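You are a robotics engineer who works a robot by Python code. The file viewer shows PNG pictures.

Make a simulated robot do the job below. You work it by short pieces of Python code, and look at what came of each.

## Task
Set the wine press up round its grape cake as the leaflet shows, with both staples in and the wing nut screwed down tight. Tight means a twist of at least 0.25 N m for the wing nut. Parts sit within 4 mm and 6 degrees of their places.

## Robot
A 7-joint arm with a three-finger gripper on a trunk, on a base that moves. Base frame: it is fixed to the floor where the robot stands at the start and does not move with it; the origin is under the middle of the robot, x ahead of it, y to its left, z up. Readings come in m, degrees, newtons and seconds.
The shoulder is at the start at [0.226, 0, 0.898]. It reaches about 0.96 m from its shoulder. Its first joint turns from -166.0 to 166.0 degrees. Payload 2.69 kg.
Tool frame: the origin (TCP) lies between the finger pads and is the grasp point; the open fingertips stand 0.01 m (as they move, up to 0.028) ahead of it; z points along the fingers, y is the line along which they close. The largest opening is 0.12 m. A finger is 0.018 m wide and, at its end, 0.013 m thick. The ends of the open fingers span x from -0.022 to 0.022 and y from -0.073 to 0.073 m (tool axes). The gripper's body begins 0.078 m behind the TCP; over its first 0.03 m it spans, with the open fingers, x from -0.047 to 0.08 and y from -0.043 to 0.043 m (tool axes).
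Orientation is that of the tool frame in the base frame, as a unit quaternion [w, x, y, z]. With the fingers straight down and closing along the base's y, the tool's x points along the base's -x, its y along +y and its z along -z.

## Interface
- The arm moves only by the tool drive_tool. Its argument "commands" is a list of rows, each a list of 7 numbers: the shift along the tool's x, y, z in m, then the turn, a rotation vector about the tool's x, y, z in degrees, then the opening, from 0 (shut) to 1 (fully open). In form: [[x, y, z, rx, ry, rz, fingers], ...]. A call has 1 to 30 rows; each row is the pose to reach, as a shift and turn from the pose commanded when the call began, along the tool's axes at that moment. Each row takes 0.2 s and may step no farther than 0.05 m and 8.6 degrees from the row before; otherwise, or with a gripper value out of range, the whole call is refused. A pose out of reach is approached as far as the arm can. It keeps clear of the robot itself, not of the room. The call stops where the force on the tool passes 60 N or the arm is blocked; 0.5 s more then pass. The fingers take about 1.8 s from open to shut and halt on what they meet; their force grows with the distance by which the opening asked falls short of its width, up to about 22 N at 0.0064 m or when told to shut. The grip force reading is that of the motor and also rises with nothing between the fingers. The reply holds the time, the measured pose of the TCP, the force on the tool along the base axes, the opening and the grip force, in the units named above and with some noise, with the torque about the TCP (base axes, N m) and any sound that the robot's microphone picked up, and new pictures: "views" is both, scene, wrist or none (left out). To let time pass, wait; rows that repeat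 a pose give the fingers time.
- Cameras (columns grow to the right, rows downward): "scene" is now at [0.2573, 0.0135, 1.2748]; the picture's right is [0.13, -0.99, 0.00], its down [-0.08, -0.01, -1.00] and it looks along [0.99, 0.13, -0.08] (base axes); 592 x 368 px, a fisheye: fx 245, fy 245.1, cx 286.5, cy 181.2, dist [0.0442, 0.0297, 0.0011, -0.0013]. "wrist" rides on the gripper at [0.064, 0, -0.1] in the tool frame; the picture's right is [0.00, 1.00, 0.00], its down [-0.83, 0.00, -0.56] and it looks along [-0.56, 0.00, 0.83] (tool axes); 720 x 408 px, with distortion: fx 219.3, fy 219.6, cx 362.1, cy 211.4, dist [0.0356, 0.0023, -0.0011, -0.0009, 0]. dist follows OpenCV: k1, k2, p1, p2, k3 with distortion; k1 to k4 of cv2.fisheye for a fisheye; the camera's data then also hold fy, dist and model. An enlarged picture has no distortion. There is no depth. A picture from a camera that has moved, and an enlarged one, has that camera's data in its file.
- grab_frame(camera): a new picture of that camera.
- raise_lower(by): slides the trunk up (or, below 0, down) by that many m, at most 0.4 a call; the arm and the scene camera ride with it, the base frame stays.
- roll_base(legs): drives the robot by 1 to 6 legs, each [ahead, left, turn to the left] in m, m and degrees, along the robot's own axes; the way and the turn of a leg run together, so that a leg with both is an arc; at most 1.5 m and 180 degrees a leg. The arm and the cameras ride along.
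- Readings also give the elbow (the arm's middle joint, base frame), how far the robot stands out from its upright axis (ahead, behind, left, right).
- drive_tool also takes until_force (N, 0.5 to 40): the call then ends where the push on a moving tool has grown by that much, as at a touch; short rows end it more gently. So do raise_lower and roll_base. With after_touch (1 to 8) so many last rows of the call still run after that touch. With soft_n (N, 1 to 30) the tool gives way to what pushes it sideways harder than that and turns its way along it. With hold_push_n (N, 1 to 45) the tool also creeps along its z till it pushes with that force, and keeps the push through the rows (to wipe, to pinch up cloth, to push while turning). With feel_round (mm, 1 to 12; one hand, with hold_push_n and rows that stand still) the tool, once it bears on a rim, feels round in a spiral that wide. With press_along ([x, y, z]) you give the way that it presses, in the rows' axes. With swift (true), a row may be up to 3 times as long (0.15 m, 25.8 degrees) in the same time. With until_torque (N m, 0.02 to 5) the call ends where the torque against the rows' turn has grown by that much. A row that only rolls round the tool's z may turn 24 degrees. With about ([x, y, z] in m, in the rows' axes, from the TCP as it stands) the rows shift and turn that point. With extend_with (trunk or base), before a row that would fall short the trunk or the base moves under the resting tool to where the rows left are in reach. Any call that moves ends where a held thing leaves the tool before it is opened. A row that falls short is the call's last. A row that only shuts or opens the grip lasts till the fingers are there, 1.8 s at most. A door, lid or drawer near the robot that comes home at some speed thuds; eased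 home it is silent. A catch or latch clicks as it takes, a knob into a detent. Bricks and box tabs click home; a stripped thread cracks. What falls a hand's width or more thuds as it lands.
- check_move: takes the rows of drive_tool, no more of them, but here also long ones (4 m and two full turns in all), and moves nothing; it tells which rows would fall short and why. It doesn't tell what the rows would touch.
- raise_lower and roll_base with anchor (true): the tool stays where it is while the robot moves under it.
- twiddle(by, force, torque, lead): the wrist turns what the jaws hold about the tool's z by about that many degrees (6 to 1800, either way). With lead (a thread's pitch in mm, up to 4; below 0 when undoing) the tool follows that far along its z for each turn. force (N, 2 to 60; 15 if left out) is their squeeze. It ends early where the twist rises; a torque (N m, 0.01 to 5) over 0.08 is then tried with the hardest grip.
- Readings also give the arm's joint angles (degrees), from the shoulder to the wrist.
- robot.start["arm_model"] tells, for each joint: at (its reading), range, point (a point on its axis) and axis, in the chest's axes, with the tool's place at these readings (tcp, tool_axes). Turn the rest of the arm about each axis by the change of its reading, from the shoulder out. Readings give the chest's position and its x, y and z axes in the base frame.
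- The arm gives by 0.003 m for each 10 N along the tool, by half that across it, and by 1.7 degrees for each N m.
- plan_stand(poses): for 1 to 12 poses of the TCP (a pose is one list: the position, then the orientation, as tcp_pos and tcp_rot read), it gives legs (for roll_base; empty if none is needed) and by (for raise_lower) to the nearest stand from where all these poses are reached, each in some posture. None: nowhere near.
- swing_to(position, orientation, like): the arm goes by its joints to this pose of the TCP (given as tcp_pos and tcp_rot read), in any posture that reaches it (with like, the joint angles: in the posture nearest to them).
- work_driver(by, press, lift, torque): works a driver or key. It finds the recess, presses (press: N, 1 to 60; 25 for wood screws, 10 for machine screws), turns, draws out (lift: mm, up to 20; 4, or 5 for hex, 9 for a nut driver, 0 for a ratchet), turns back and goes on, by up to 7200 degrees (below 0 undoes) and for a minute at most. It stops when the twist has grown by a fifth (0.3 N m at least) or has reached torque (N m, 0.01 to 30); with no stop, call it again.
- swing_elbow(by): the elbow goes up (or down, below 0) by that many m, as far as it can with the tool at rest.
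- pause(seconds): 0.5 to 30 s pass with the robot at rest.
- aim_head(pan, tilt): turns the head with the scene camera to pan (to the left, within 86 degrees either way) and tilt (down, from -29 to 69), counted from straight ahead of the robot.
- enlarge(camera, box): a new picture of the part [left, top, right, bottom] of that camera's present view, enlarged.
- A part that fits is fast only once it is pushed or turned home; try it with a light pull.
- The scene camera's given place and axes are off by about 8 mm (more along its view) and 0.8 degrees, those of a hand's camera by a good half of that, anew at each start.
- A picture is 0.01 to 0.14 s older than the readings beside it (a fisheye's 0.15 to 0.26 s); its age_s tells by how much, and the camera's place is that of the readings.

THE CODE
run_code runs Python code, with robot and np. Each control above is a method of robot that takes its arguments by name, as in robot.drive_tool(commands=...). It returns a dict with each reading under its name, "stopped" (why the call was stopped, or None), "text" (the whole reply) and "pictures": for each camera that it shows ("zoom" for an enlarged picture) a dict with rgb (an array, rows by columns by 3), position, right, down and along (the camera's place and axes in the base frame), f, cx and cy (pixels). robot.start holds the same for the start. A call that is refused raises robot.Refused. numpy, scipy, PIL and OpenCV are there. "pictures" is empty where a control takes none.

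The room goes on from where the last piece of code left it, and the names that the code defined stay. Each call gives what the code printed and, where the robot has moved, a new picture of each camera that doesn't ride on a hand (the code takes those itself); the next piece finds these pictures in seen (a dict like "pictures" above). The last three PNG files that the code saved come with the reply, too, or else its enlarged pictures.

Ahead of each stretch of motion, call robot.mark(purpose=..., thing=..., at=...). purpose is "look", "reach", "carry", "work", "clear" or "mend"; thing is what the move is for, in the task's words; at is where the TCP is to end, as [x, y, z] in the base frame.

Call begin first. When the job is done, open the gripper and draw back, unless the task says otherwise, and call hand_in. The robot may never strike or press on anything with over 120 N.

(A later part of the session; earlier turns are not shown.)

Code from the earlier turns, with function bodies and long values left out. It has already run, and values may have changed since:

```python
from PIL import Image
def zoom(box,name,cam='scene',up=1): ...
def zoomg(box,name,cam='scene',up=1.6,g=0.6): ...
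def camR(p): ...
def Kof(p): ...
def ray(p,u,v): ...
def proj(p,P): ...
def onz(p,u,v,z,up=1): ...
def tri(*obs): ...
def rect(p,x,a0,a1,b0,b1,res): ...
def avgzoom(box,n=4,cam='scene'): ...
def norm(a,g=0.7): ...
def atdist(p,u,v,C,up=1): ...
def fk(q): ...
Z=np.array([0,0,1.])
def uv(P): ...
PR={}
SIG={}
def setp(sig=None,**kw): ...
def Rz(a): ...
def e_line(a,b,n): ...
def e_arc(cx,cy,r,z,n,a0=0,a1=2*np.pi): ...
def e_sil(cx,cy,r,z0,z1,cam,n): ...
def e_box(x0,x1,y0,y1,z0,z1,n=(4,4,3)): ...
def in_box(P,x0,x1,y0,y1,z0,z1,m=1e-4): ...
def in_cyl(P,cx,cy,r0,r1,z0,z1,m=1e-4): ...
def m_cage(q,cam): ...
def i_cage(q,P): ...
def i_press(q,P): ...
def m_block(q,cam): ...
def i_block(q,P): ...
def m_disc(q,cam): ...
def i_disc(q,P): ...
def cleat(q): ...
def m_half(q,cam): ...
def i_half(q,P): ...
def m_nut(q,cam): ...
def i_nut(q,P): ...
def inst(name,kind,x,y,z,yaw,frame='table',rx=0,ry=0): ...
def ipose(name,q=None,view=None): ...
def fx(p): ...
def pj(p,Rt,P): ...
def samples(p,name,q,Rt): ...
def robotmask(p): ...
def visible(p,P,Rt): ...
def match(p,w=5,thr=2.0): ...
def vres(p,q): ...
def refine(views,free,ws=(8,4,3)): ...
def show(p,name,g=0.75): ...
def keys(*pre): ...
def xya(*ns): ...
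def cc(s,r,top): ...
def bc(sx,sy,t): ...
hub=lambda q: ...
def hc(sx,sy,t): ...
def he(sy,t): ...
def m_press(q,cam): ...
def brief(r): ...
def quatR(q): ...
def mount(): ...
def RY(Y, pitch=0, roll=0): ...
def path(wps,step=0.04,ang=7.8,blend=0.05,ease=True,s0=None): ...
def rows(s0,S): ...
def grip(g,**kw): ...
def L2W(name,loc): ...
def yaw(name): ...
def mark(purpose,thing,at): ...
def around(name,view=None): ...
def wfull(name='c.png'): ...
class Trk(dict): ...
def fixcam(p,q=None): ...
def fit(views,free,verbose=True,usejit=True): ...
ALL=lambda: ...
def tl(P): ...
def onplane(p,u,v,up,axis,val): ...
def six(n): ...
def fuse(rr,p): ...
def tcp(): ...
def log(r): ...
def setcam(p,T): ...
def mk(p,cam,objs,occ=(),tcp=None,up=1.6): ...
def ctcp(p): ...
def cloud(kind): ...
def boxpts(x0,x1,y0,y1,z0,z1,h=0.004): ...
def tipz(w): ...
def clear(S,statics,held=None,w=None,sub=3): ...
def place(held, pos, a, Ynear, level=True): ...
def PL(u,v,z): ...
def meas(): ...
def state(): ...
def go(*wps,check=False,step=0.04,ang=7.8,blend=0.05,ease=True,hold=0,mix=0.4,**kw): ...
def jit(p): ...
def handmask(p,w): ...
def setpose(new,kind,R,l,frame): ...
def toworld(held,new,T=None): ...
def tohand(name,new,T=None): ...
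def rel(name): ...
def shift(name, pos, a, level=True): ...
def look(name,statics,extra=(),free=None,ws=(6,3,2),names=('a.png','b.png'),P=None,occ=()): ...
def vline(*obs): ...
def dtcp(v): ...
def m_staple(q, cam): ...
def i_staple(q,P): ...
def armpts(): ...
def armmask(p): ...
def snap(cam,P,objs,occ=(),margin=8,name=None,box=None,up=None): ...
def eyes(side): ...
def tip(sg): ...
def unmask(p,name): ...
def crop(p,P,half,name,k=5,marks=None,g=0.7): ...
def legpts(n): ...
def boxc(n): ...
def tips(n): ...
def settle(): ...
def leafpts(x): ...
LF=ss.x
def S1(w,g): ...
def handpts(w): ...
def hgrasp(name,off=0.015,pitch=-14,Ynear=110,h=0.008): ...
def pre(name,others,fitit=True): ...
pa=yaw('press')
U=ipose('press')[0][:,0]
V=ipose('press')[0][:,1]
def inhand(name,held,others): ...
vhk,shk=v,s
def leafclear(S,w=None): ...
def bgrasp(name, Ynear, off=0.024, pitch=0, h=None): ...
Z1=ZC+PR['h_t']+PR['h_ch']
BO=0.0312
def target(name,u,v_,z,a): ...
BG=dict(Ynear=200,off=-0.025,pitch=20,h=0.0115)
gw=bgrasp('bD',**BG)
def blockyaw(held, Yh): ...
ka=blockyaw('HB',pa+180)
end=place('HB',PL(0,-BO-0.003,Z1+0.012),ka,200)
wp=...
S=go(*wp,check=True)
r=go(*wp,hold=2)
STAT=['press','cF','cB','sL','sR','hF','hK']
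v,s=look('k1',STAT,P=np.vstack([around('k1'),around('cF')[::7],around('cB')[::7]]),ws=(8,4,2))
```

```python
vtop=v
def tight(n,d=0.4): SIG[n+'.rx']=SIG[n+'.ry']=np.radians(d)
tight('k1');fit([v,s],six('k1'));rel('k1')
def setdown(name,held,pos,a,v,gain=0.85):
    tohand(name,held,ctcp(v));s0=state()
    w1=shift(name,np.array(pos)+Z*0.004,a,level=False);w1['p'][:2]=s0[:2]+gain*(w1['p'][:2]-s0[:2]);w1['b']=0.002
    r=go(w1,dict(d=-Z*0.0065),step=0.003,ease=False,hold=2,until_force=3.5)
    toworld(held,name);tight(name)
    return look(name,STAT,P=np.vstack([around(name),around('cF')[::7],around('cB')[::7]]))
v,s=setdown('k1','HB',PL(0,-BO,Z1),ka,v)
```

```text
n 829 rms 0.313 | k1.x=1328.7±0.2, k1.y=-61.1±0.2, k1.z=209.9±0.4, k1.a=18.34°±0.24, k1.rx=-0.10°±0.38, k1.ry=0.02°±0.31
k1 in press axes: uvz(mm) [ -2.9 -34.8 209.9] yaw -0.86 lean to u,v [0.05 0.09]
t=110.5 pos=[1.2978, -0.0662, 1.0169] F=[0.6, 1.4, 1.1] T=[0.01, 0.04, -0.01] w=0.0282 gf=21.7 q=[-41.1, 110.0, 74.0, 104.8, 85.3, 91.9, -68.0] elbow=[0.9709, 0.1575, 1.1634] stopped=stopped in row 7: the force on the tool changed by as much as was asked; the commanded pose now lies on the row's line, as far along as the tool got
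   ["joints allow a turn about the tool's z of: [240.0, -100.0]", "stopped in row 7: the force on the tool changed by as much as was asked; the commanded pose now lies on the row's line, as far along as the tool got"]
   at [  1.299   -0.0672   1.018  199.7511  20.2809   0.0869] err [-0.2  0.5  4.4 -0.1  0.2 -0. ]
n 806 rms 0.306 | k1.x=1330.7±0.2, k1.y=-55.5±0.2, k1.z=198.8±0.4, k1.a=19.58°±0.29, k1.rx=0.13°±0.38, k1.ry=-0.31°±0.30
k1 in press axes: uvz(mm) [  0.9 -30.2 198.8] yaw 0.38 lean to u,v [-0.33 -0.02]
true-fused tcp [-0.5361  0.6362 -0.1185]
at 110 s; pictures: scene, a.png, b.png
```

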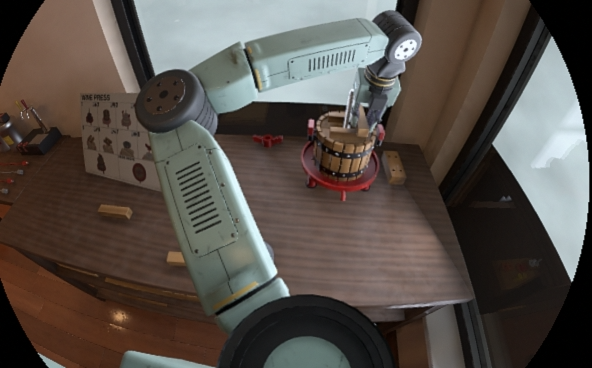

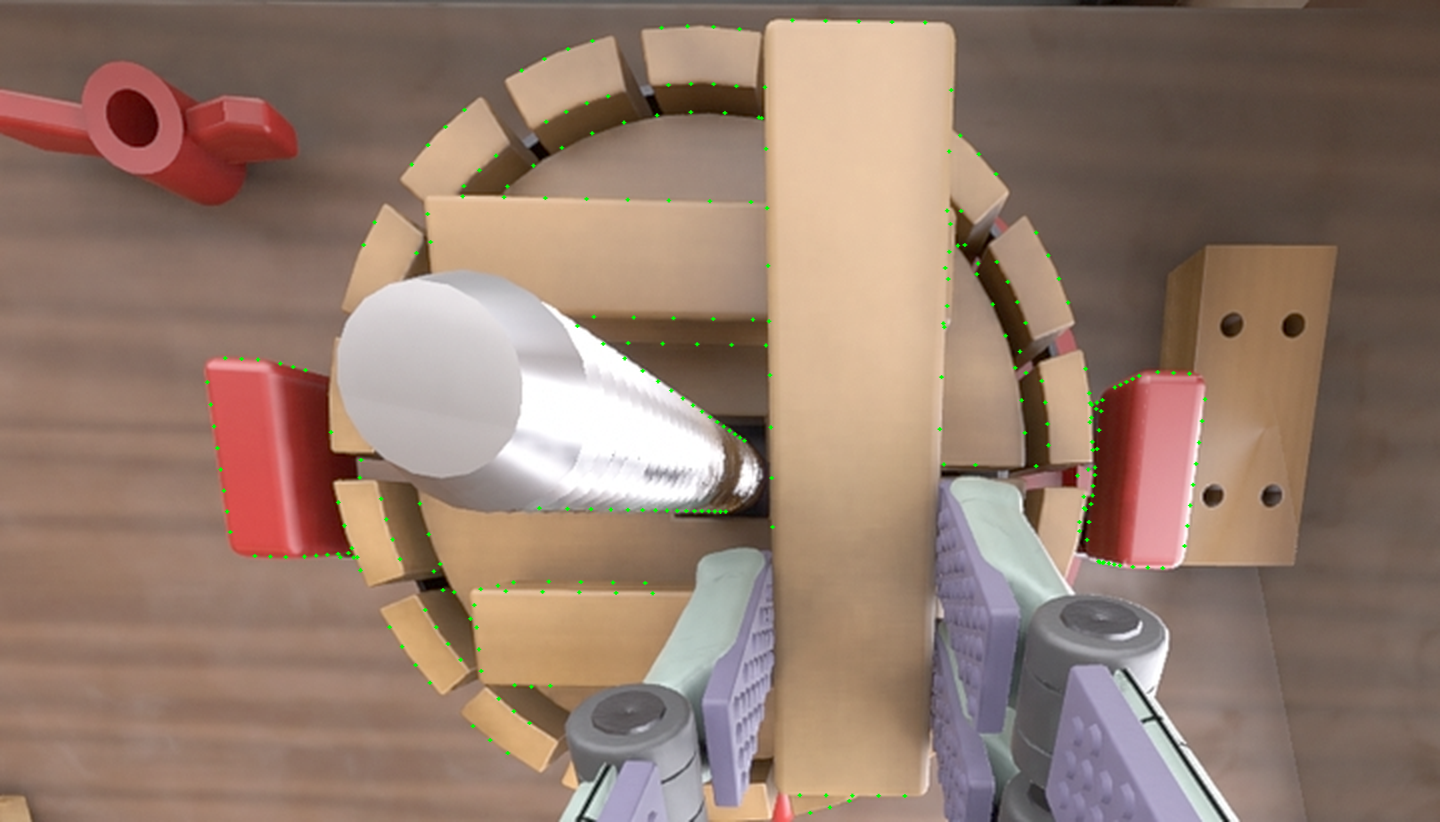

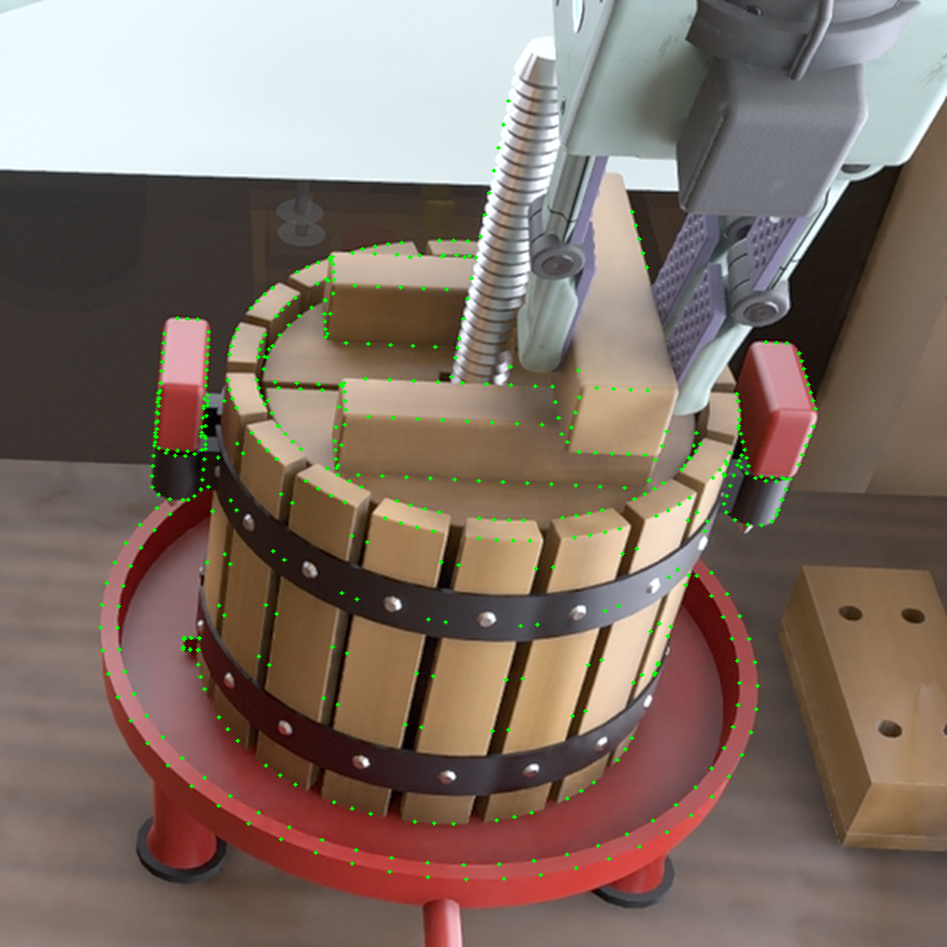

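```python
Z1=0.1985
mark('clear','first block',state()[:3]+Z*0.03)
r=grip(0.31)
BG=dict(Ynear=110,off=0.038,pitch=0,h=0.006)
gw=bgrasp('bB',**BG);hv=dict(gw);hv['p']=gw['p']+Z*0.03;hv['g']=0.38
wp=[dict(d=Z*0.03-U*0.007,b=0.012),dict(d=Z*0.005-U*0.08+V*0.02,Y=188,pitch=17,b=0.03),dict(p=gw['p']+U*0.04-V*0.04+Z*0.13,Y=gw['Y']+14,pitch=2,roll=0,g=0.38,b=0.07),hv]
S=go(*wp,check=True);clear(S,['press','cF','k1','disc','bB'],sub=2)
mark('reach','second block',gw['p'])
r=go(*wp,hold=1)
v=pre('bB',['bC','bA'])
def recheck(names,zs):
    s=snap('scene',np.vstack([around('cF'),around('press')]),list(names)+[n for n in STAT if n not in names],margin=6)
    for n,z_ in zip(names,zs): setp(**{n+'.rx':0,n+'.ry':0,n+'.z':z_})
    refine([s],xya(*names),ws=(4,2));[rel(n) for n in names];show(s,'b.png');return s
s=recheck(['k1'],[Z1])
```

```text
t=111.2 pos=[1.2978, -0.0662, 1.0169] F=[0.1, -0.3, -0.2] T=[-0.03, 0.03, -0.01] w=0.037 gf=0.3 q=[-41.1, 110.0, 74.0, 104.8, 85.3, 91.9, -68.0] elbow=[0.9709, 0.1575, 1.1634] stopped=None
   ['mean force: [0.27, 0.09, -0.14]', "joints allow a turn about the tool's z of: [240.0, -100.0]"]
16 every row is in reach
press hand [6, 11, 43, 50, 50, 50, 50, 50, 50, 50, 50, 50, 50, 50, 50, 50, 50]
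cF hand [20, 40, 50, 50, 50, 50, 50, 50, 50, 50, 50, 50, 50, 50, 50, 50, 50]
k1 hand [4, 7, 22, 39, 50, 50, 50, 50, 50, 50, 50, 50, 50, 50, 50, 50, 50]
bB hand [50, 50, 50, 50, 50, 50, 50, 50, 50, 50, 50, 50, 50, 50, 36, 21, 17]
t=114.8 pos=[0.9043, 0.1809, 0.8447] F=[-0.1, 0.7, -0.2] T=[-0.01, 0.02, 0.0] w=0.0434 gf=0.0 q=[-115.9, 88.7, 80.8, 137.3, 84.0, 96.9, 61.7] elbow=[0.5448, 0.1678, 1.0316] stopped=None
   ["joints allow a turn about the tool's z of: [110.0, -230.0]"]
   at [  0.905    0.1803   0.845  114.8926   0.2048  -0.1995] err [-0.4  0.4 -0.5 -0.2  0.2 -0.2]
n 93 rms 0.366 | 
true-fused tcp [-0.0078  0.7262 -0.5138] [-0.0185 -0.0004 -0.0402]
n 598 rms 0.297 | k1.x=1330.2±0.4, k1.y=-55.6±0.2, k1.a=19.63°±0.25
k1 in press axes: uvz(mm) [  0.4 -30.2 198.5] yaw 0.43 lean to u,v [0. 0.]
at 115 s; pictures: scene, a.png, b.png
```

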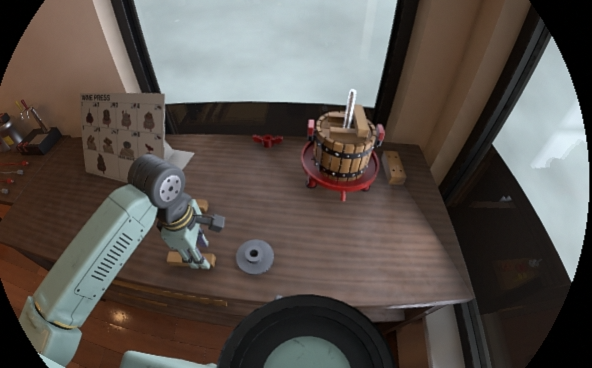

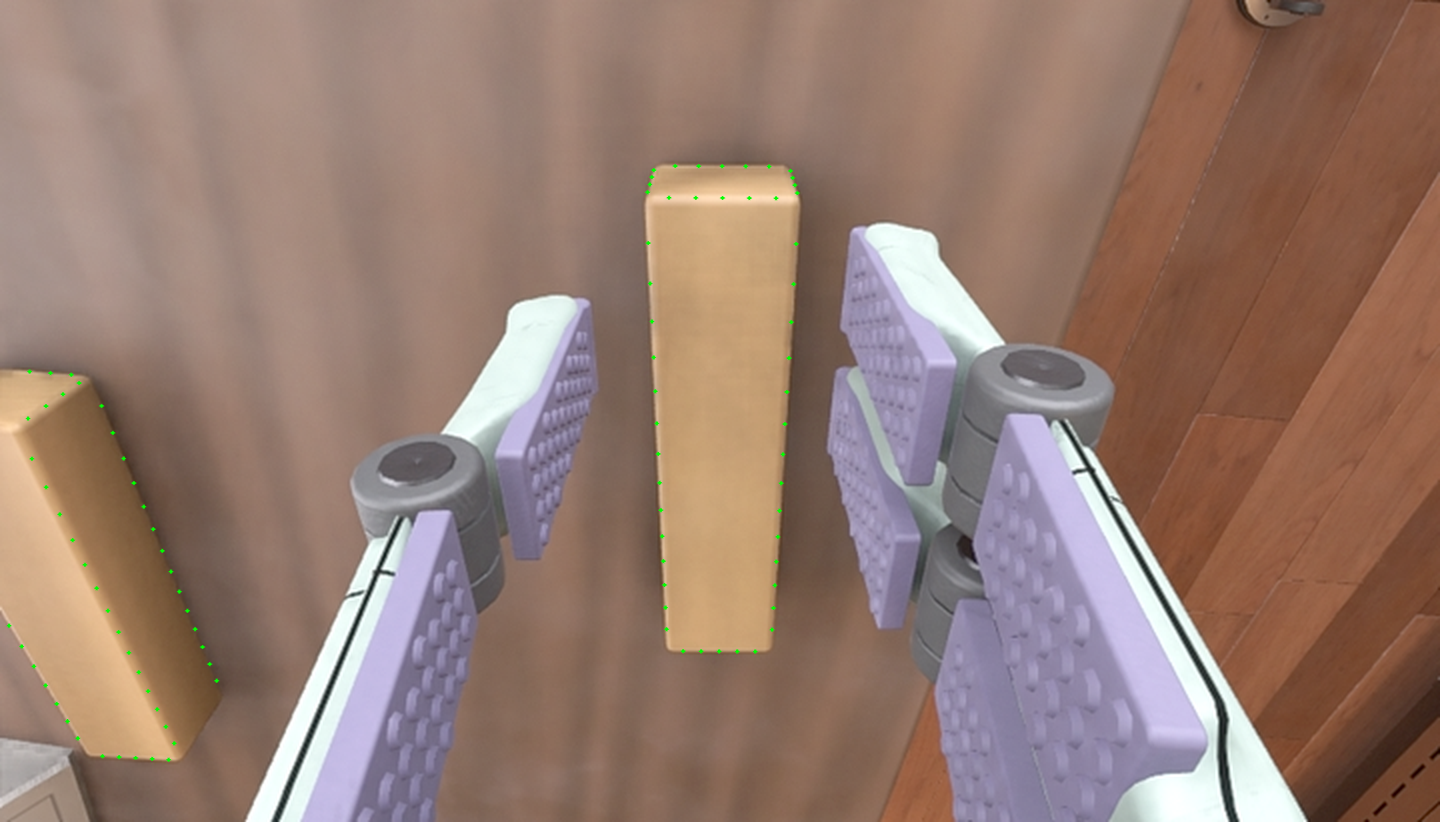

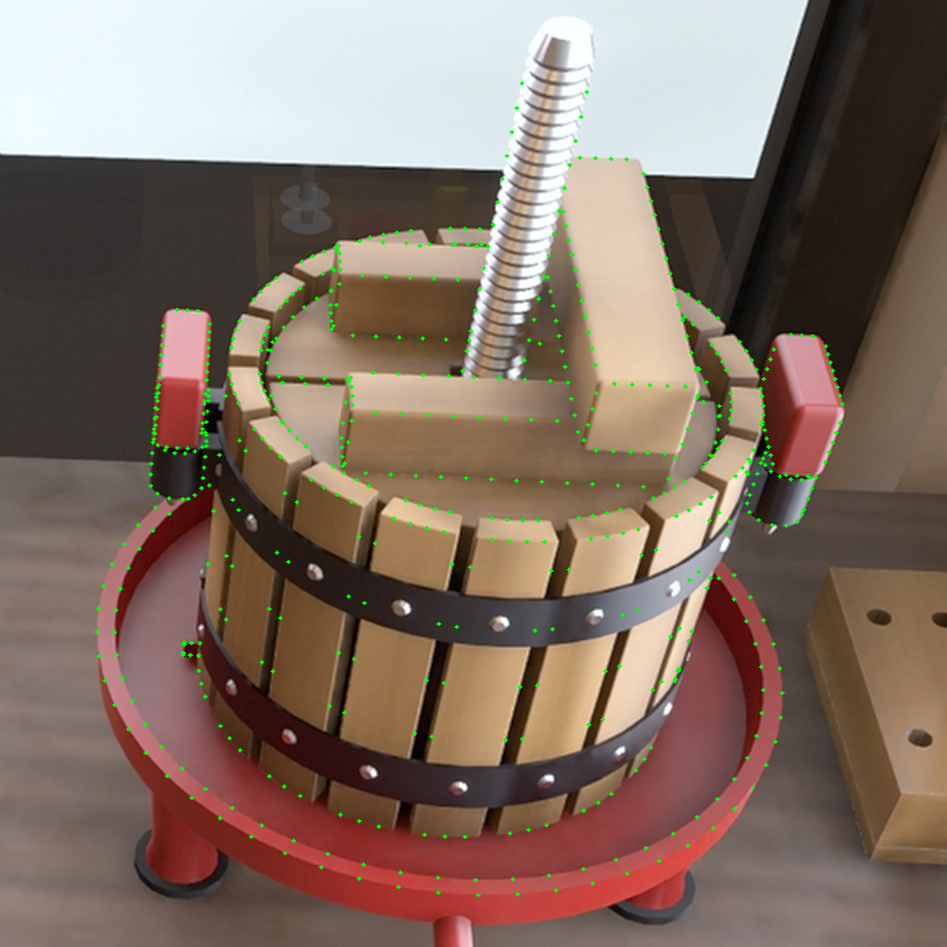

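```python
STAT=['press','cF','cB','sL','sR','hF','hK','k1']
gw=bgrasp('bB',**BG);gw['p']=gw['p']-dtcp(v)*0.7;gw['g']=0.34
r=go(gw,step=0.013)
r=grip(0)
v=inhand('bB','HB',['bC'])
ka=blockyaw('HB',pa+180)
end=place('HB',PL(0.002,BO+0.003,Z1+0.012),ka,200)
wp=[dict(d=Z*0.07,Y=120,b=0.035),dict(place('HB',PL(-0.06,0.15,Z1+0.03),ka-14,190),b=0.07),dict(place('HB',PL(0.004,0.07,Z1+0.025),ka,200),b=0.025),end]
S=go(*wp,check=True);clear(S,STAT,'HB',0.028,sub=2)
```

```text
t=116.0 pos=[0.9045, 0.1789, 0.816] F=[0.3, -0.5, -0.6] T=[-0.03, 0.01, 0.0] w=0.04 gf=0.0 q=[-116.3, 87.1, 85.5, 138.1, 88.5, 95.1, 61.6] elbow=[0.5403, 0.1659, 1.0155] stopped=None
   ["joints allow a turn about the tool's z of: [110.0, -230.0]"]
   at [  0.9047   0.1786   0.8168 114.9462   0.0872  -0.0473] err [-0.7 -0.8  0.9 -0.1  0.1 -0. ]
t=117.0 pos=[0.9037, 0.1804, 0.8164] F=[-1.1, -0.8, 0.4] T=[0.0, 0.0, 0.02] w=0.0282 gf=21.9 q=[-116.3, 87.1, 85.5, 137.9, 88.5, 95.1, 61.8] elbow=[0.5403, 0.1659, 1.0155] stopped=None
   ['mean force: [0.28, 0.17, -0.04]', "joints allow a turn about the tool's z of: [110.0, -230.0]"]
n 75 rms 0.406 | tmp.x=889.1±0.4, tmp.y=213.3±0.8, tmp.a=114.63°±0.31
[ 0.3494  0.4638 -0.7014]
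tip centre in part axes [-36.9205   0.821    7.2736]
17 every row is in reach
press hand [50, 50, 50, 50, 50, 50, 50, 50, 50, 50, 50, 50, 50, 50, 39, 16, 7, 7]
press held [50, 50, 50, 50, 50, 50, 50, 50, 50, 50, 50, 50, 50, 50, 50, 35, 18, 13]
cF hand [50, 50, 50, 50, 50, 50, 50, 50, 50, 50, 50, 50, 50, 50, 49, 50, 50, 50]
cF held [50, 50, 50, 50, 50, 50, 50, 50, 50, 50, 50, 50, 50, 48, 42, 36, 31, 29]
cB hand [50, 50, 50, 50, 50, 50, 50, 50, 50, 50, 50, 50, 50, 50, 48, 42, 37, 35]
cB held [50, 50, 50, 50, 50, 50, 50, 50, 50, 50, 50, 50, 50, 47, 42, 36, 31, 29]
sL hand [50, 50, 50, 50, 50, 50, 50, 50, 50, 50, 50, 47, 41, 45, 44, 40, 40, 43]
sL held [50, 50, 50, 50, 50, 50, 50, 50, 50, 50, 50, 50, 40, 39, 38, 37, 42, 48]
hF hand [50, 50, 50, 50, 50, 50, 50, 50, 50, 50, 50, 50, 50, 50, 45, 50, 48, 47]
hF held [50, 50, 50, 50, 50, 50, 50, 50, 50, 50, 50, 50, 50, 50, 39, 22, 16, 14]
hK hand [50, 50, 50, 50, 50, 50, 50, 50, 50, 50, 50, 50, 50, 50, 34, 28, 22, 20]
hK held [50, 50, 50, 50, 50, 50, 50, 50, 50, 50, 50, 50, 50, 50, 36, 22, 16, 14]
k1 hand [50, 50, 50, 50, 50, 50, 50, 50, 50, 50, 50, 50, 50, 50, 50, 45, 29, 23]
k1 held [50, 50, 50, 50, 50, 50, 50, 50, 50, 50, 50, 50, 50, 50, 50, 50, 44, 38]
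at 117 s; pictures: scene, a.png
```

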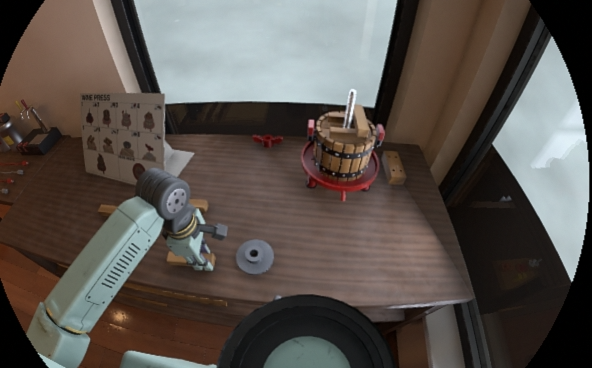

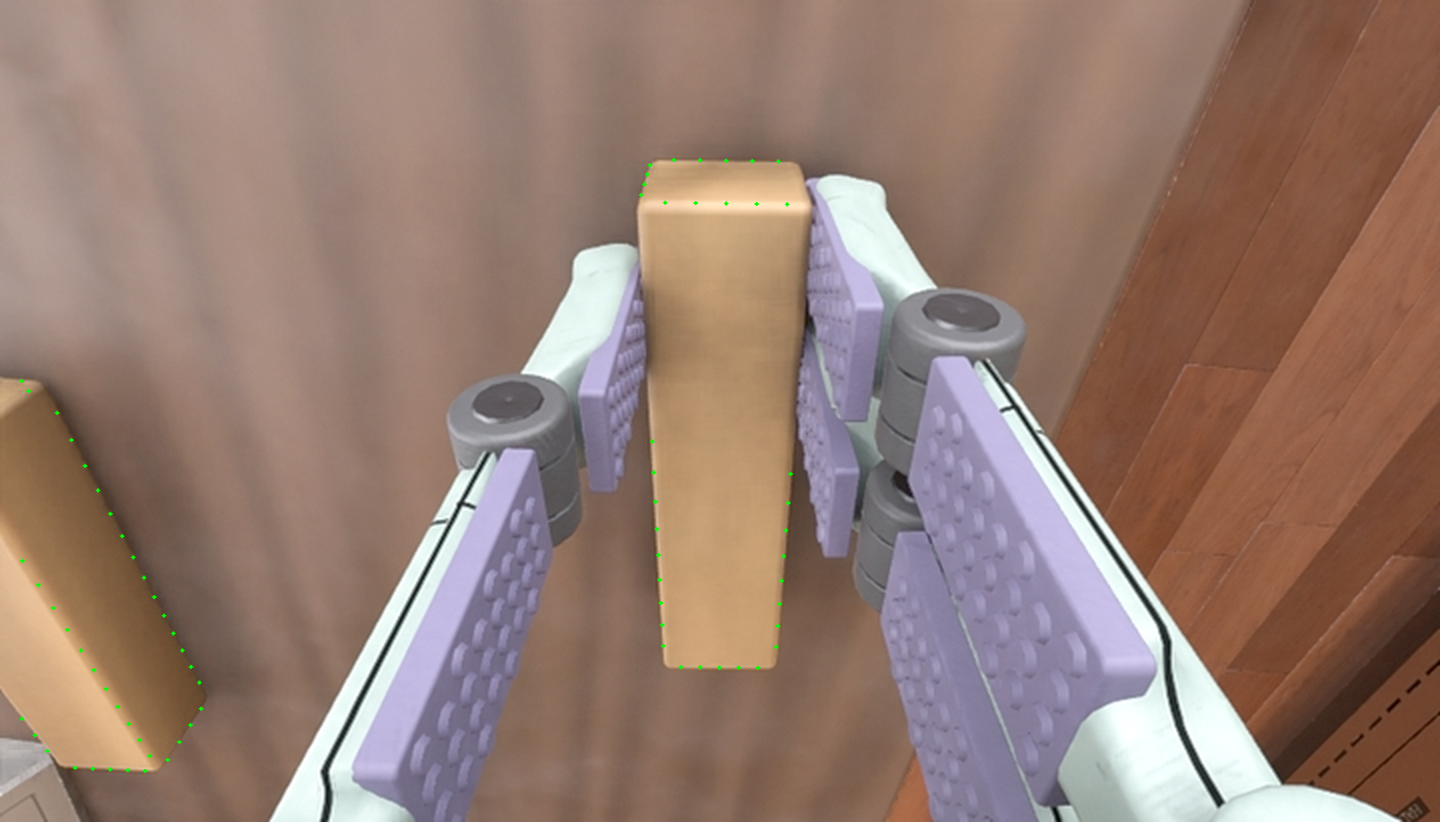

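```python
mark('carry','second block',place('HB',PL(0,BO,Z1),ka,200)['p'])
r=go(*wp,hold=2)
toworld('HB','k2');tight('k2',0.8)
v,s=look('k2',STAT,P=np.vstack([around('k2'),around('cF')[::7],around('cB')[::7]]),ws=(8,4,2))
```

```text
t=121.0 pos=[1.3454, 0.018, 1.0241] F=[0.1, 0.1, -1.1] T=[0.0, -0.02, 0.01] w=0.0282 gf=21.9 q=[-32.5, 115.8, 89.9, 69.6, 65.5, 98.9, -40.5] elbow=[1.0016, 0.1142, 1.1899] stopped=None
   ['mean force: [0.08, -0.36, -0.75]', "joints allow a turn about the tool's z of: [210.0, -130.0]"]
   at [  1.3459   0.0182   1.0251 199.8075  -0.1599   0.048 ] err [ 1.   0.2 -1.7  0.2 -0.3  0.1]
n 881 rms 0.308 | k2.x=1310.2±0.2, k2.y=5.8±0.2, k2.z=209.6±0.2, k2.a=-160.36°±0.21, k2.rx=-0.11°±0.56, k2.ry=0.55°±0.28
k2 in press axes: uvz(mm) [  1.7  34.4 209.6] yaw -179.56 lean to u,v [ 0.56 -0.08]
true-fused tcp [-1.1855  0.4572  0.4589]
at 121 s; pictures: scene, a.png, b.png
```

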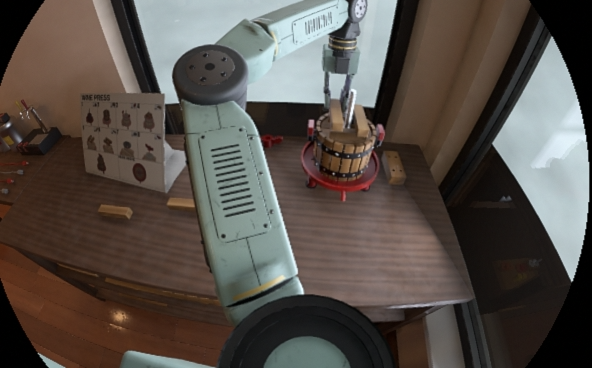

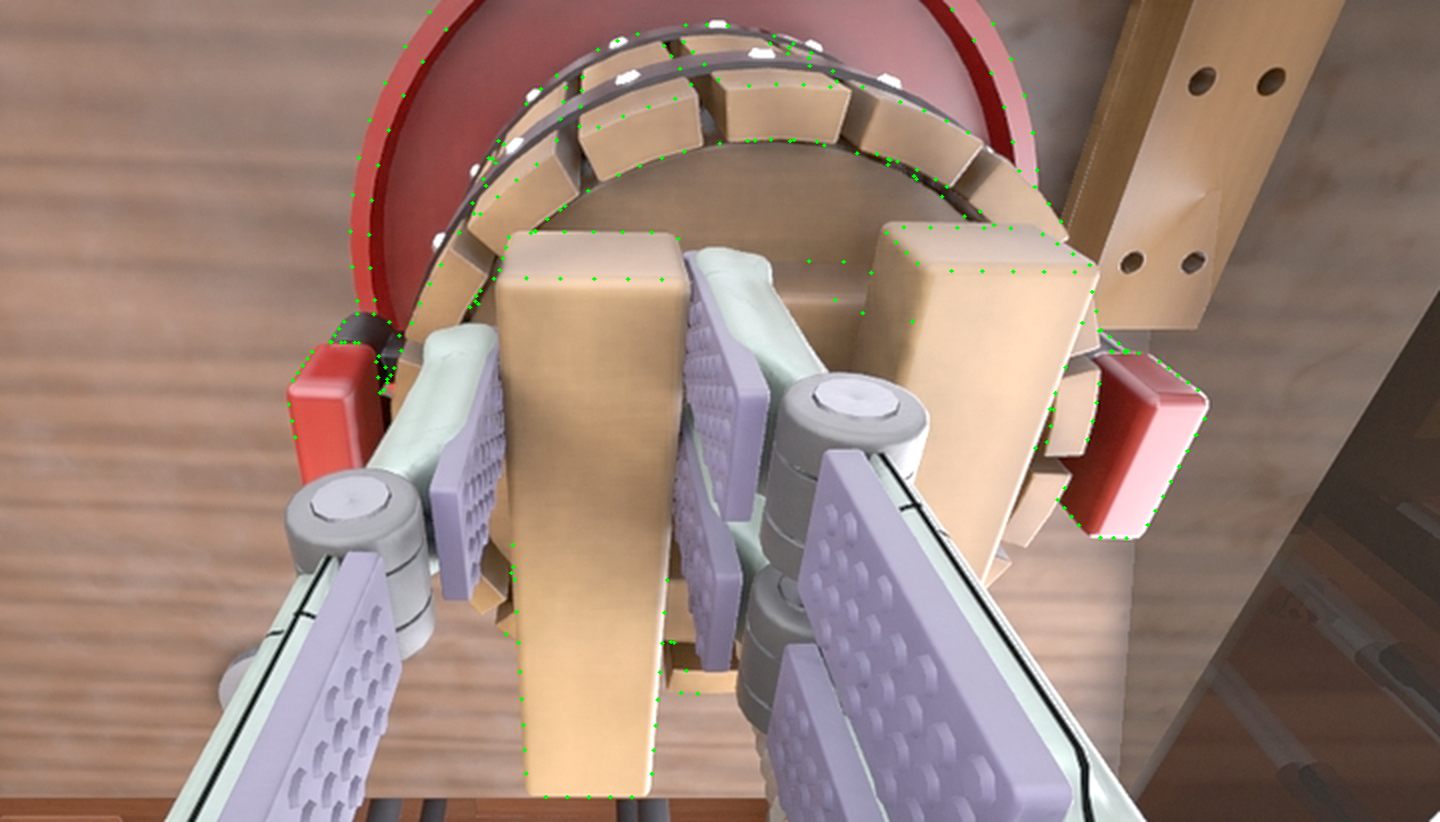

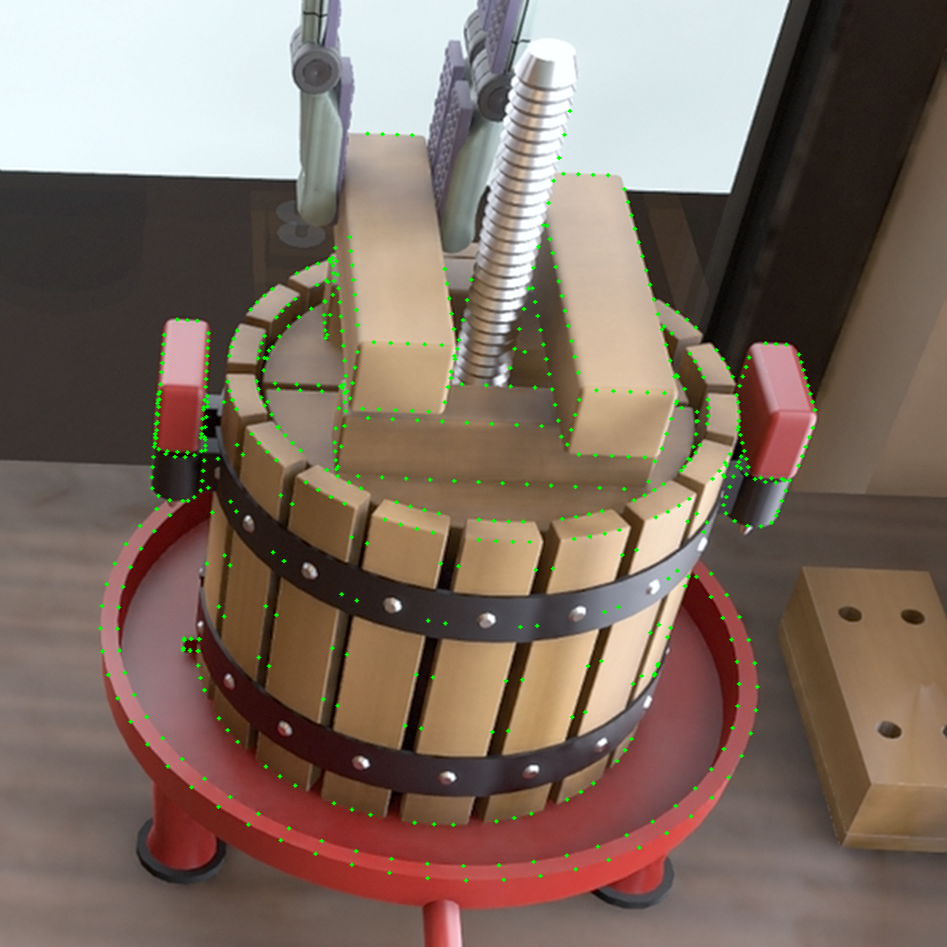

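```python
v,s=setdown('k2','HB',PL(0,BO,Z1),ka,v)
```

```text
t=122.7 pos=[1.3452, 0.0172, 1.0144] F=[-0.6, -0.6, 0.6] T=[0.01, -0.01, -0.01] w=0.0282 gf=22.2 q=[-32.8, 115.1, 90.1, 71.0, 66.0, 97.9, -40.7] elbow=[1.0032, 0.1164, 1.1843] stopped=stopped in row 6: the force on the tool changed by as much as was asked; the commanded pose now lies on the row's line, as far along as the tool got
   ["joints allow a turn about the tool's z of: [210.0, -130.0]", "stopped in row 6: the force on the tool changed by as much as was asked; the commanded pose now lies on the row's line, as far along as the tool got"]
   at [  1.3456   0.0164   1.0152 199.2347  -0.0585   0.0232] err [ 0.7  1.7  2.7  0.  -0.1  0. ]
n 874 rms 0.306 | k2.x=1310.1±0.2, k2.y=4.3±0.2, k2.z=198.6±0.3, k2.a=-160.93°±0.20, k2.rx=0.02°±0.35, k2.ry=0.48°±0.23
k2 in press axes: uvz(mm) [  1.1  33.  198.6] yaw 179.87 lean to u,v [ 0.44 -0.18]
true-fused tcp [-0.8969  0.2552 -0.3956]
at 123 s; pictures: scene, a.png, b.png
```

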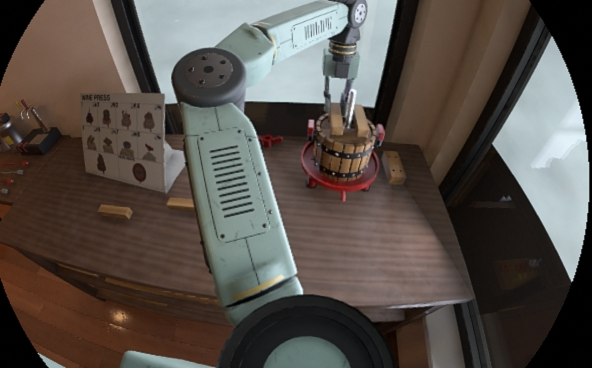

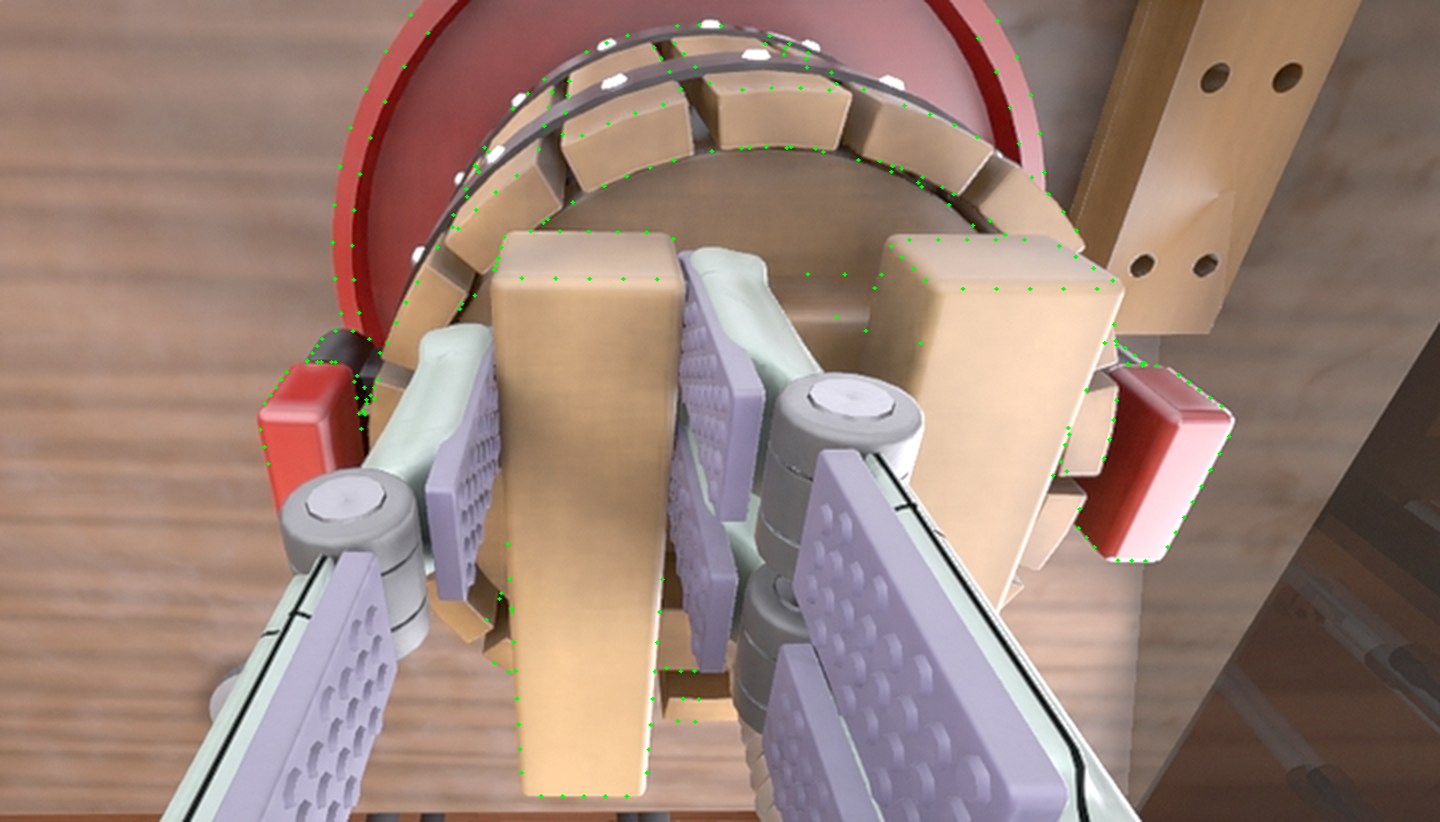

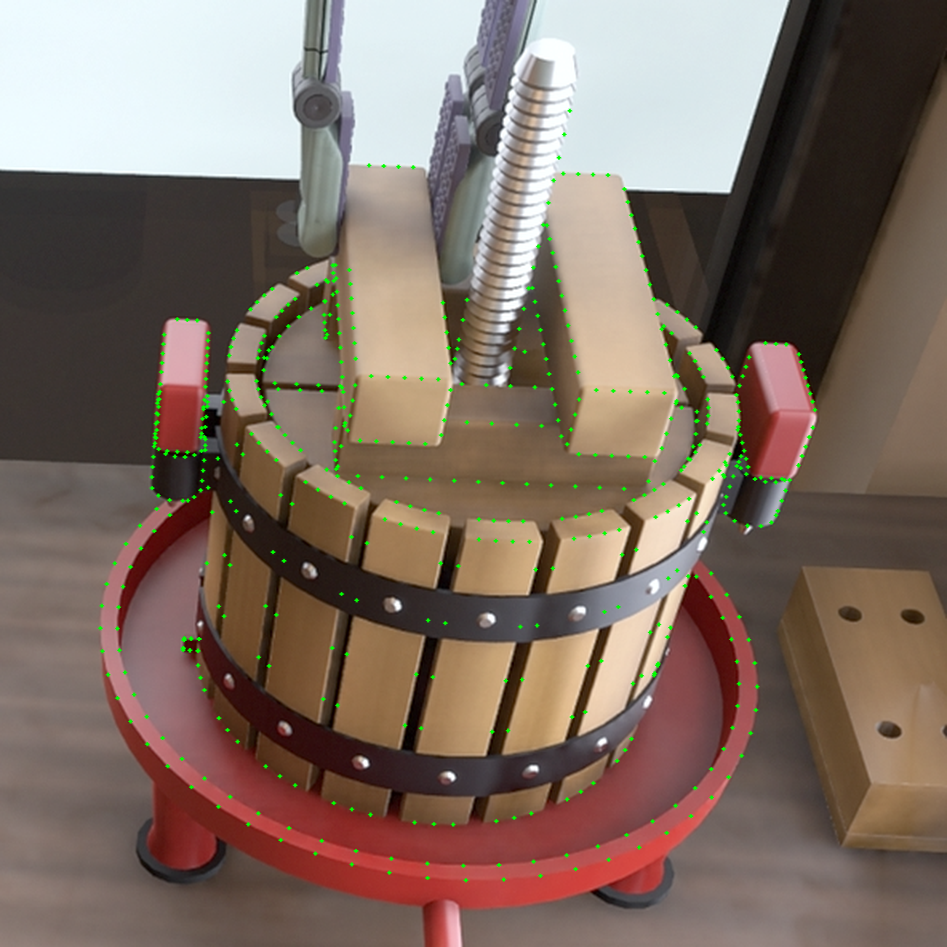

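```python
def nudge(name,held,du,dv,v):
    tohand(name,held,ctcp(v))
    r=go(dict(d=U*du+V*dv+Z*0.0002),step=0.001,ease=False,hold=2)
    toworld(held,name);tight(name)
    return look(name,STAT,P=np.vstack([around(name),around('cF')[::7],around('cB')[::7]]),names=None)
v,s=nudge('k2','HB',-0.0007,-0.0014,v);show(s,'b.png')
```

```text
t=123.5 pos=[1.347, 0.0148, 1.014] F=[0.6, -0.2, 0.1] T=[0.03, -0.03, -0.04] w=0.0282 gf=21.5 q=[-32.7, 115.1, 90.2, 70.9, 66.0, 97.9, -40.8] elbow=[1.0048, 0.1145, 1.1878] stopped=None
   ['mean force: [-0.17, 0.5, 0.01]', "joints allow a turn about the tool's z of: [210.0, -130.0]"]
   at [  1.3464   0.0154   1.0146 199.2899  -0.0784  -0.0104] err [ 1.   0.5 -0.8  0.1 -0.  -0. ]
n 874 rms 0.307 | k2.x=1310.5±0.2, k2.y=3.6±0.2, k2.z=198.6±0.3, k2.a=-160.93°±0.21, k2.rx=0.13°±0.35, k2.ry=0.55°±0.23
k2 in press axes: uvz(mm) [  1.2  32.2 198.6] yaw 179.87 lean to u,v [ 0.48 -0.3 ]
true-fused tcp [-1.266   0.5521  0.1822]
at 124 s; pictures: scene, b.png
```

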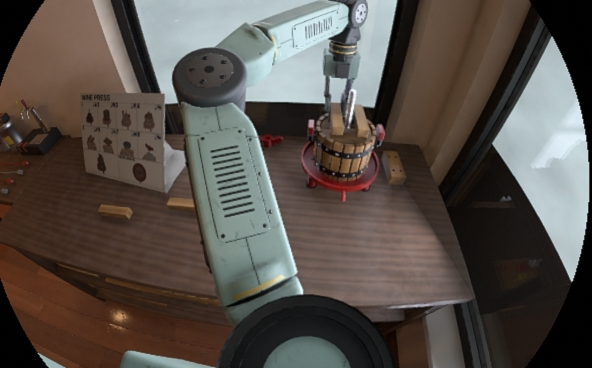

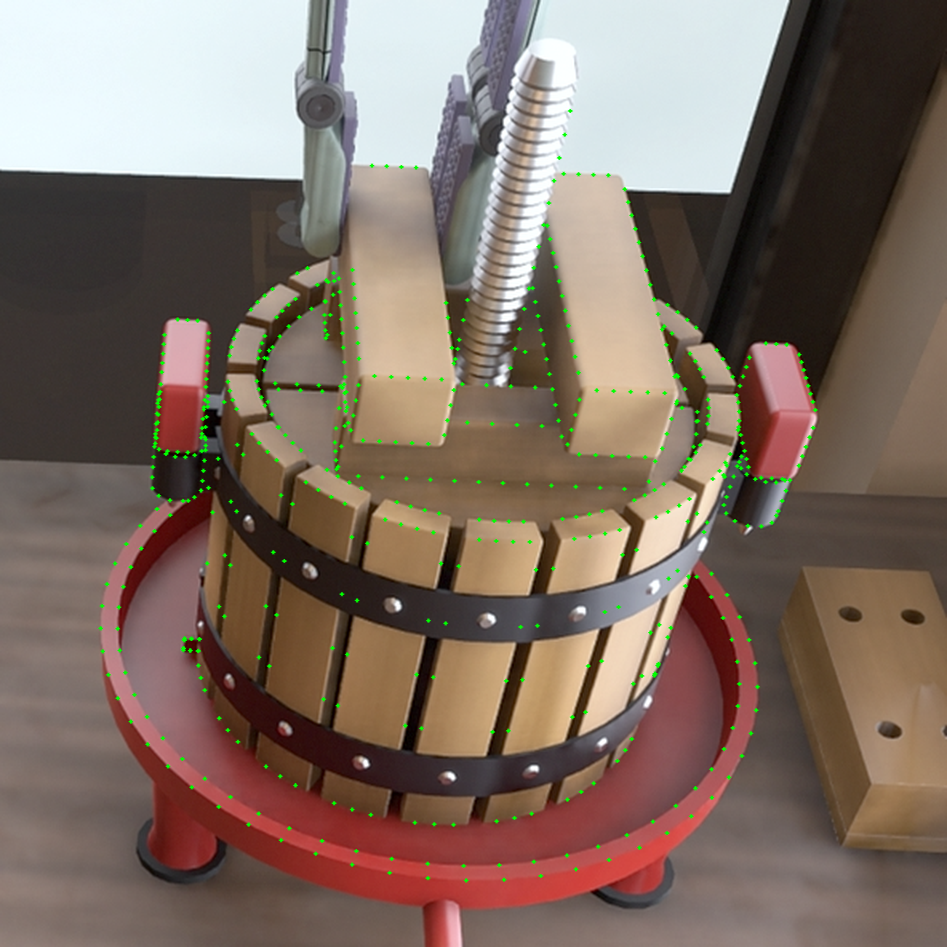

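```python
mark('clear','second block',state()[:3]+Z*0.03)
r=grip(0.31)
BG=dict(Ynear=110,off=-0.038,pitch=0,h=0.006)
gw=bgrasp('bA',**BG);hv=dict(gw);hv['p']=gw['p']+Z*0.03;hv['g']=0.38
wp=[dict(d=Z*0.036+U*0.002,b=0.012),dict(d=Z*0.004+V*0.075,Y=190,b=0.035),dict(p=gw['p']-V*0.12+Z*0.12,Y=gw['Y']+8,pitch=0,roll=0,g=0.38,b=0.08),hv]
S=go(*wp,check=True);clear(S,['press','k1','k2','bC','bA'],sub=2);print(leafclear(S))
mark('reach','third block',gw['p'])
```

```text
t=124.5 pos=[1.3438, 0.0164, 1.0136] F=[-0.4, -0.3, 0.4] T=[-0.01, -0.01, 0.01] w=0.037 gf=0.1 q=[-32.8, 115.2, 90.1, 71.2, 65.9, 97.8, -40.9] elbow=[1.0019, 0.1159, 1.1881] stopped=None
   ['mean force: [-0.03, -0.04, 0.08]', "joints allow a turn about the tool's z of: [210.0, -130.0]"]
22 every row is in reach
press hand [6, 7, 16, 50, 50, 50, 50, 50, 50, 50, 50, 50, 50, 50, 50, 50, 50, 50, 50, 50, 50, 50, 50]
k1 hand [15, 16, 48, 50, 50, 50, 50, 50, 50, 50, 50, 50, 50, 50, 50, 50, 50, 50, 50, 50, 50, 50, 50]
k2 hand [3, 6, 23, 30, 50, 50, 50, 50, 50, 50, 50, 50, 50, 50, 50, 50, 50, 50, 50, 50, 50, 50, 50]
bA hand [50, 50, 50, 50, 50, 50, 50, 50, 50, 50, 50, 50, 50, 50, 50, 50, 50, 50, 50, 50, 31, 20, 17]
[[432, 444, 449], [433, 450, 457], [405, 428, 440], [365, 391, 406], [327, 355, 371], [293, 321, 339], [260, 288, 307], [228, 256, 278], [199, 226, 250], [170, 200, 225], [144, 178, 204], [121, 161, 188], [99, 150, 177], [85, 148, 172], [81, 152, 174], [86, 162, 183], [99, 176, 195], [108, 186, 205], [111, 188, 208], [107, 185, 204], [99, 177, 197], [95, 172, 192], [94, 170, 189]]
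at 125 s; pictures: scene
```

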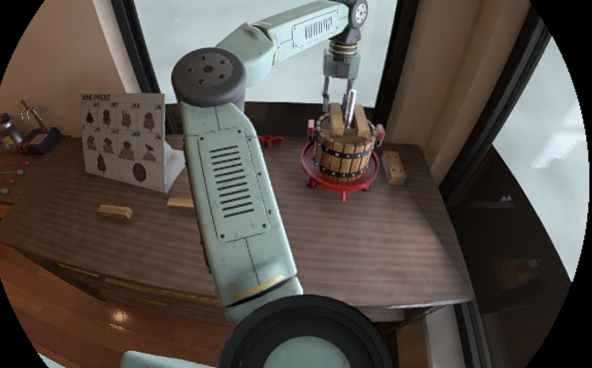

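```python
r=go(*wp,hold=1)
v=pre('bA',[])
STAT=['press','cF','cB','sL','sR','hF','hK','k1','k2']
s=recheck(['k1','k2'],[Z1,Z1])
o,a,b,_=leafpts(LF);vl=snap('wrist',np.array([o+a*(LF[4]*0.74+i)+b*j for i in(-.035,.035) for j in (0.01,0.085)]),[],margin=4)
Image.fromarray(norm(rect(fx(vl),LF,LF[4]*0.74-0.04,LF[4]*0.74+0.04,0.008,0.088,0.00008))).save('c.png')
```

```text
t=129.4 pos=[0.8771, 0.575, 0.8429] F=[-0.5, 0.1, 0.1] T=[-0.01, 0.04, -0.01] w=0.0464 gf=0.2 q=[-82.8, 93.8, 89.2, 39.6, 87.9, 93.7, 131.7] elbow=[0.7372, 0.2429, 1.0554] stopped=None
   ["joints allow a turn about the tool's z of: [40.0, -300.0]"]
   at [  0.8775   0.5747   0.8441 109.8257   0.3641   0.0047] err [-0.3 -0.4 -1.4 -0.2  0.4  0. ]
n 31 rms 0.314 | 
true-fused tcp [ 0.2422  1.2006 -0.5074] [ 0.0293 -0.0038  0.0002]
n 649 rms 0.29 | k1.x=1330.1±0.4, k1.y=-55.7±0.2, k1.a=19.55°±0.24, k2.x=1309.6±0.4, k2.y=3.2±0.2, k2.a=-160.88°±0.18
k1 in press axes: uvz(mm) [  0.3 -30.2 198.5] yaw 0.36 lean to u,v [0. 0.]
k2 in press axes: uvz(mm) [  0.2  32.2 198.5] yaw 179.92 lean to u,v [0. 0.]
at 129 s; pictures: scene, a.png, b.png, c.png
```

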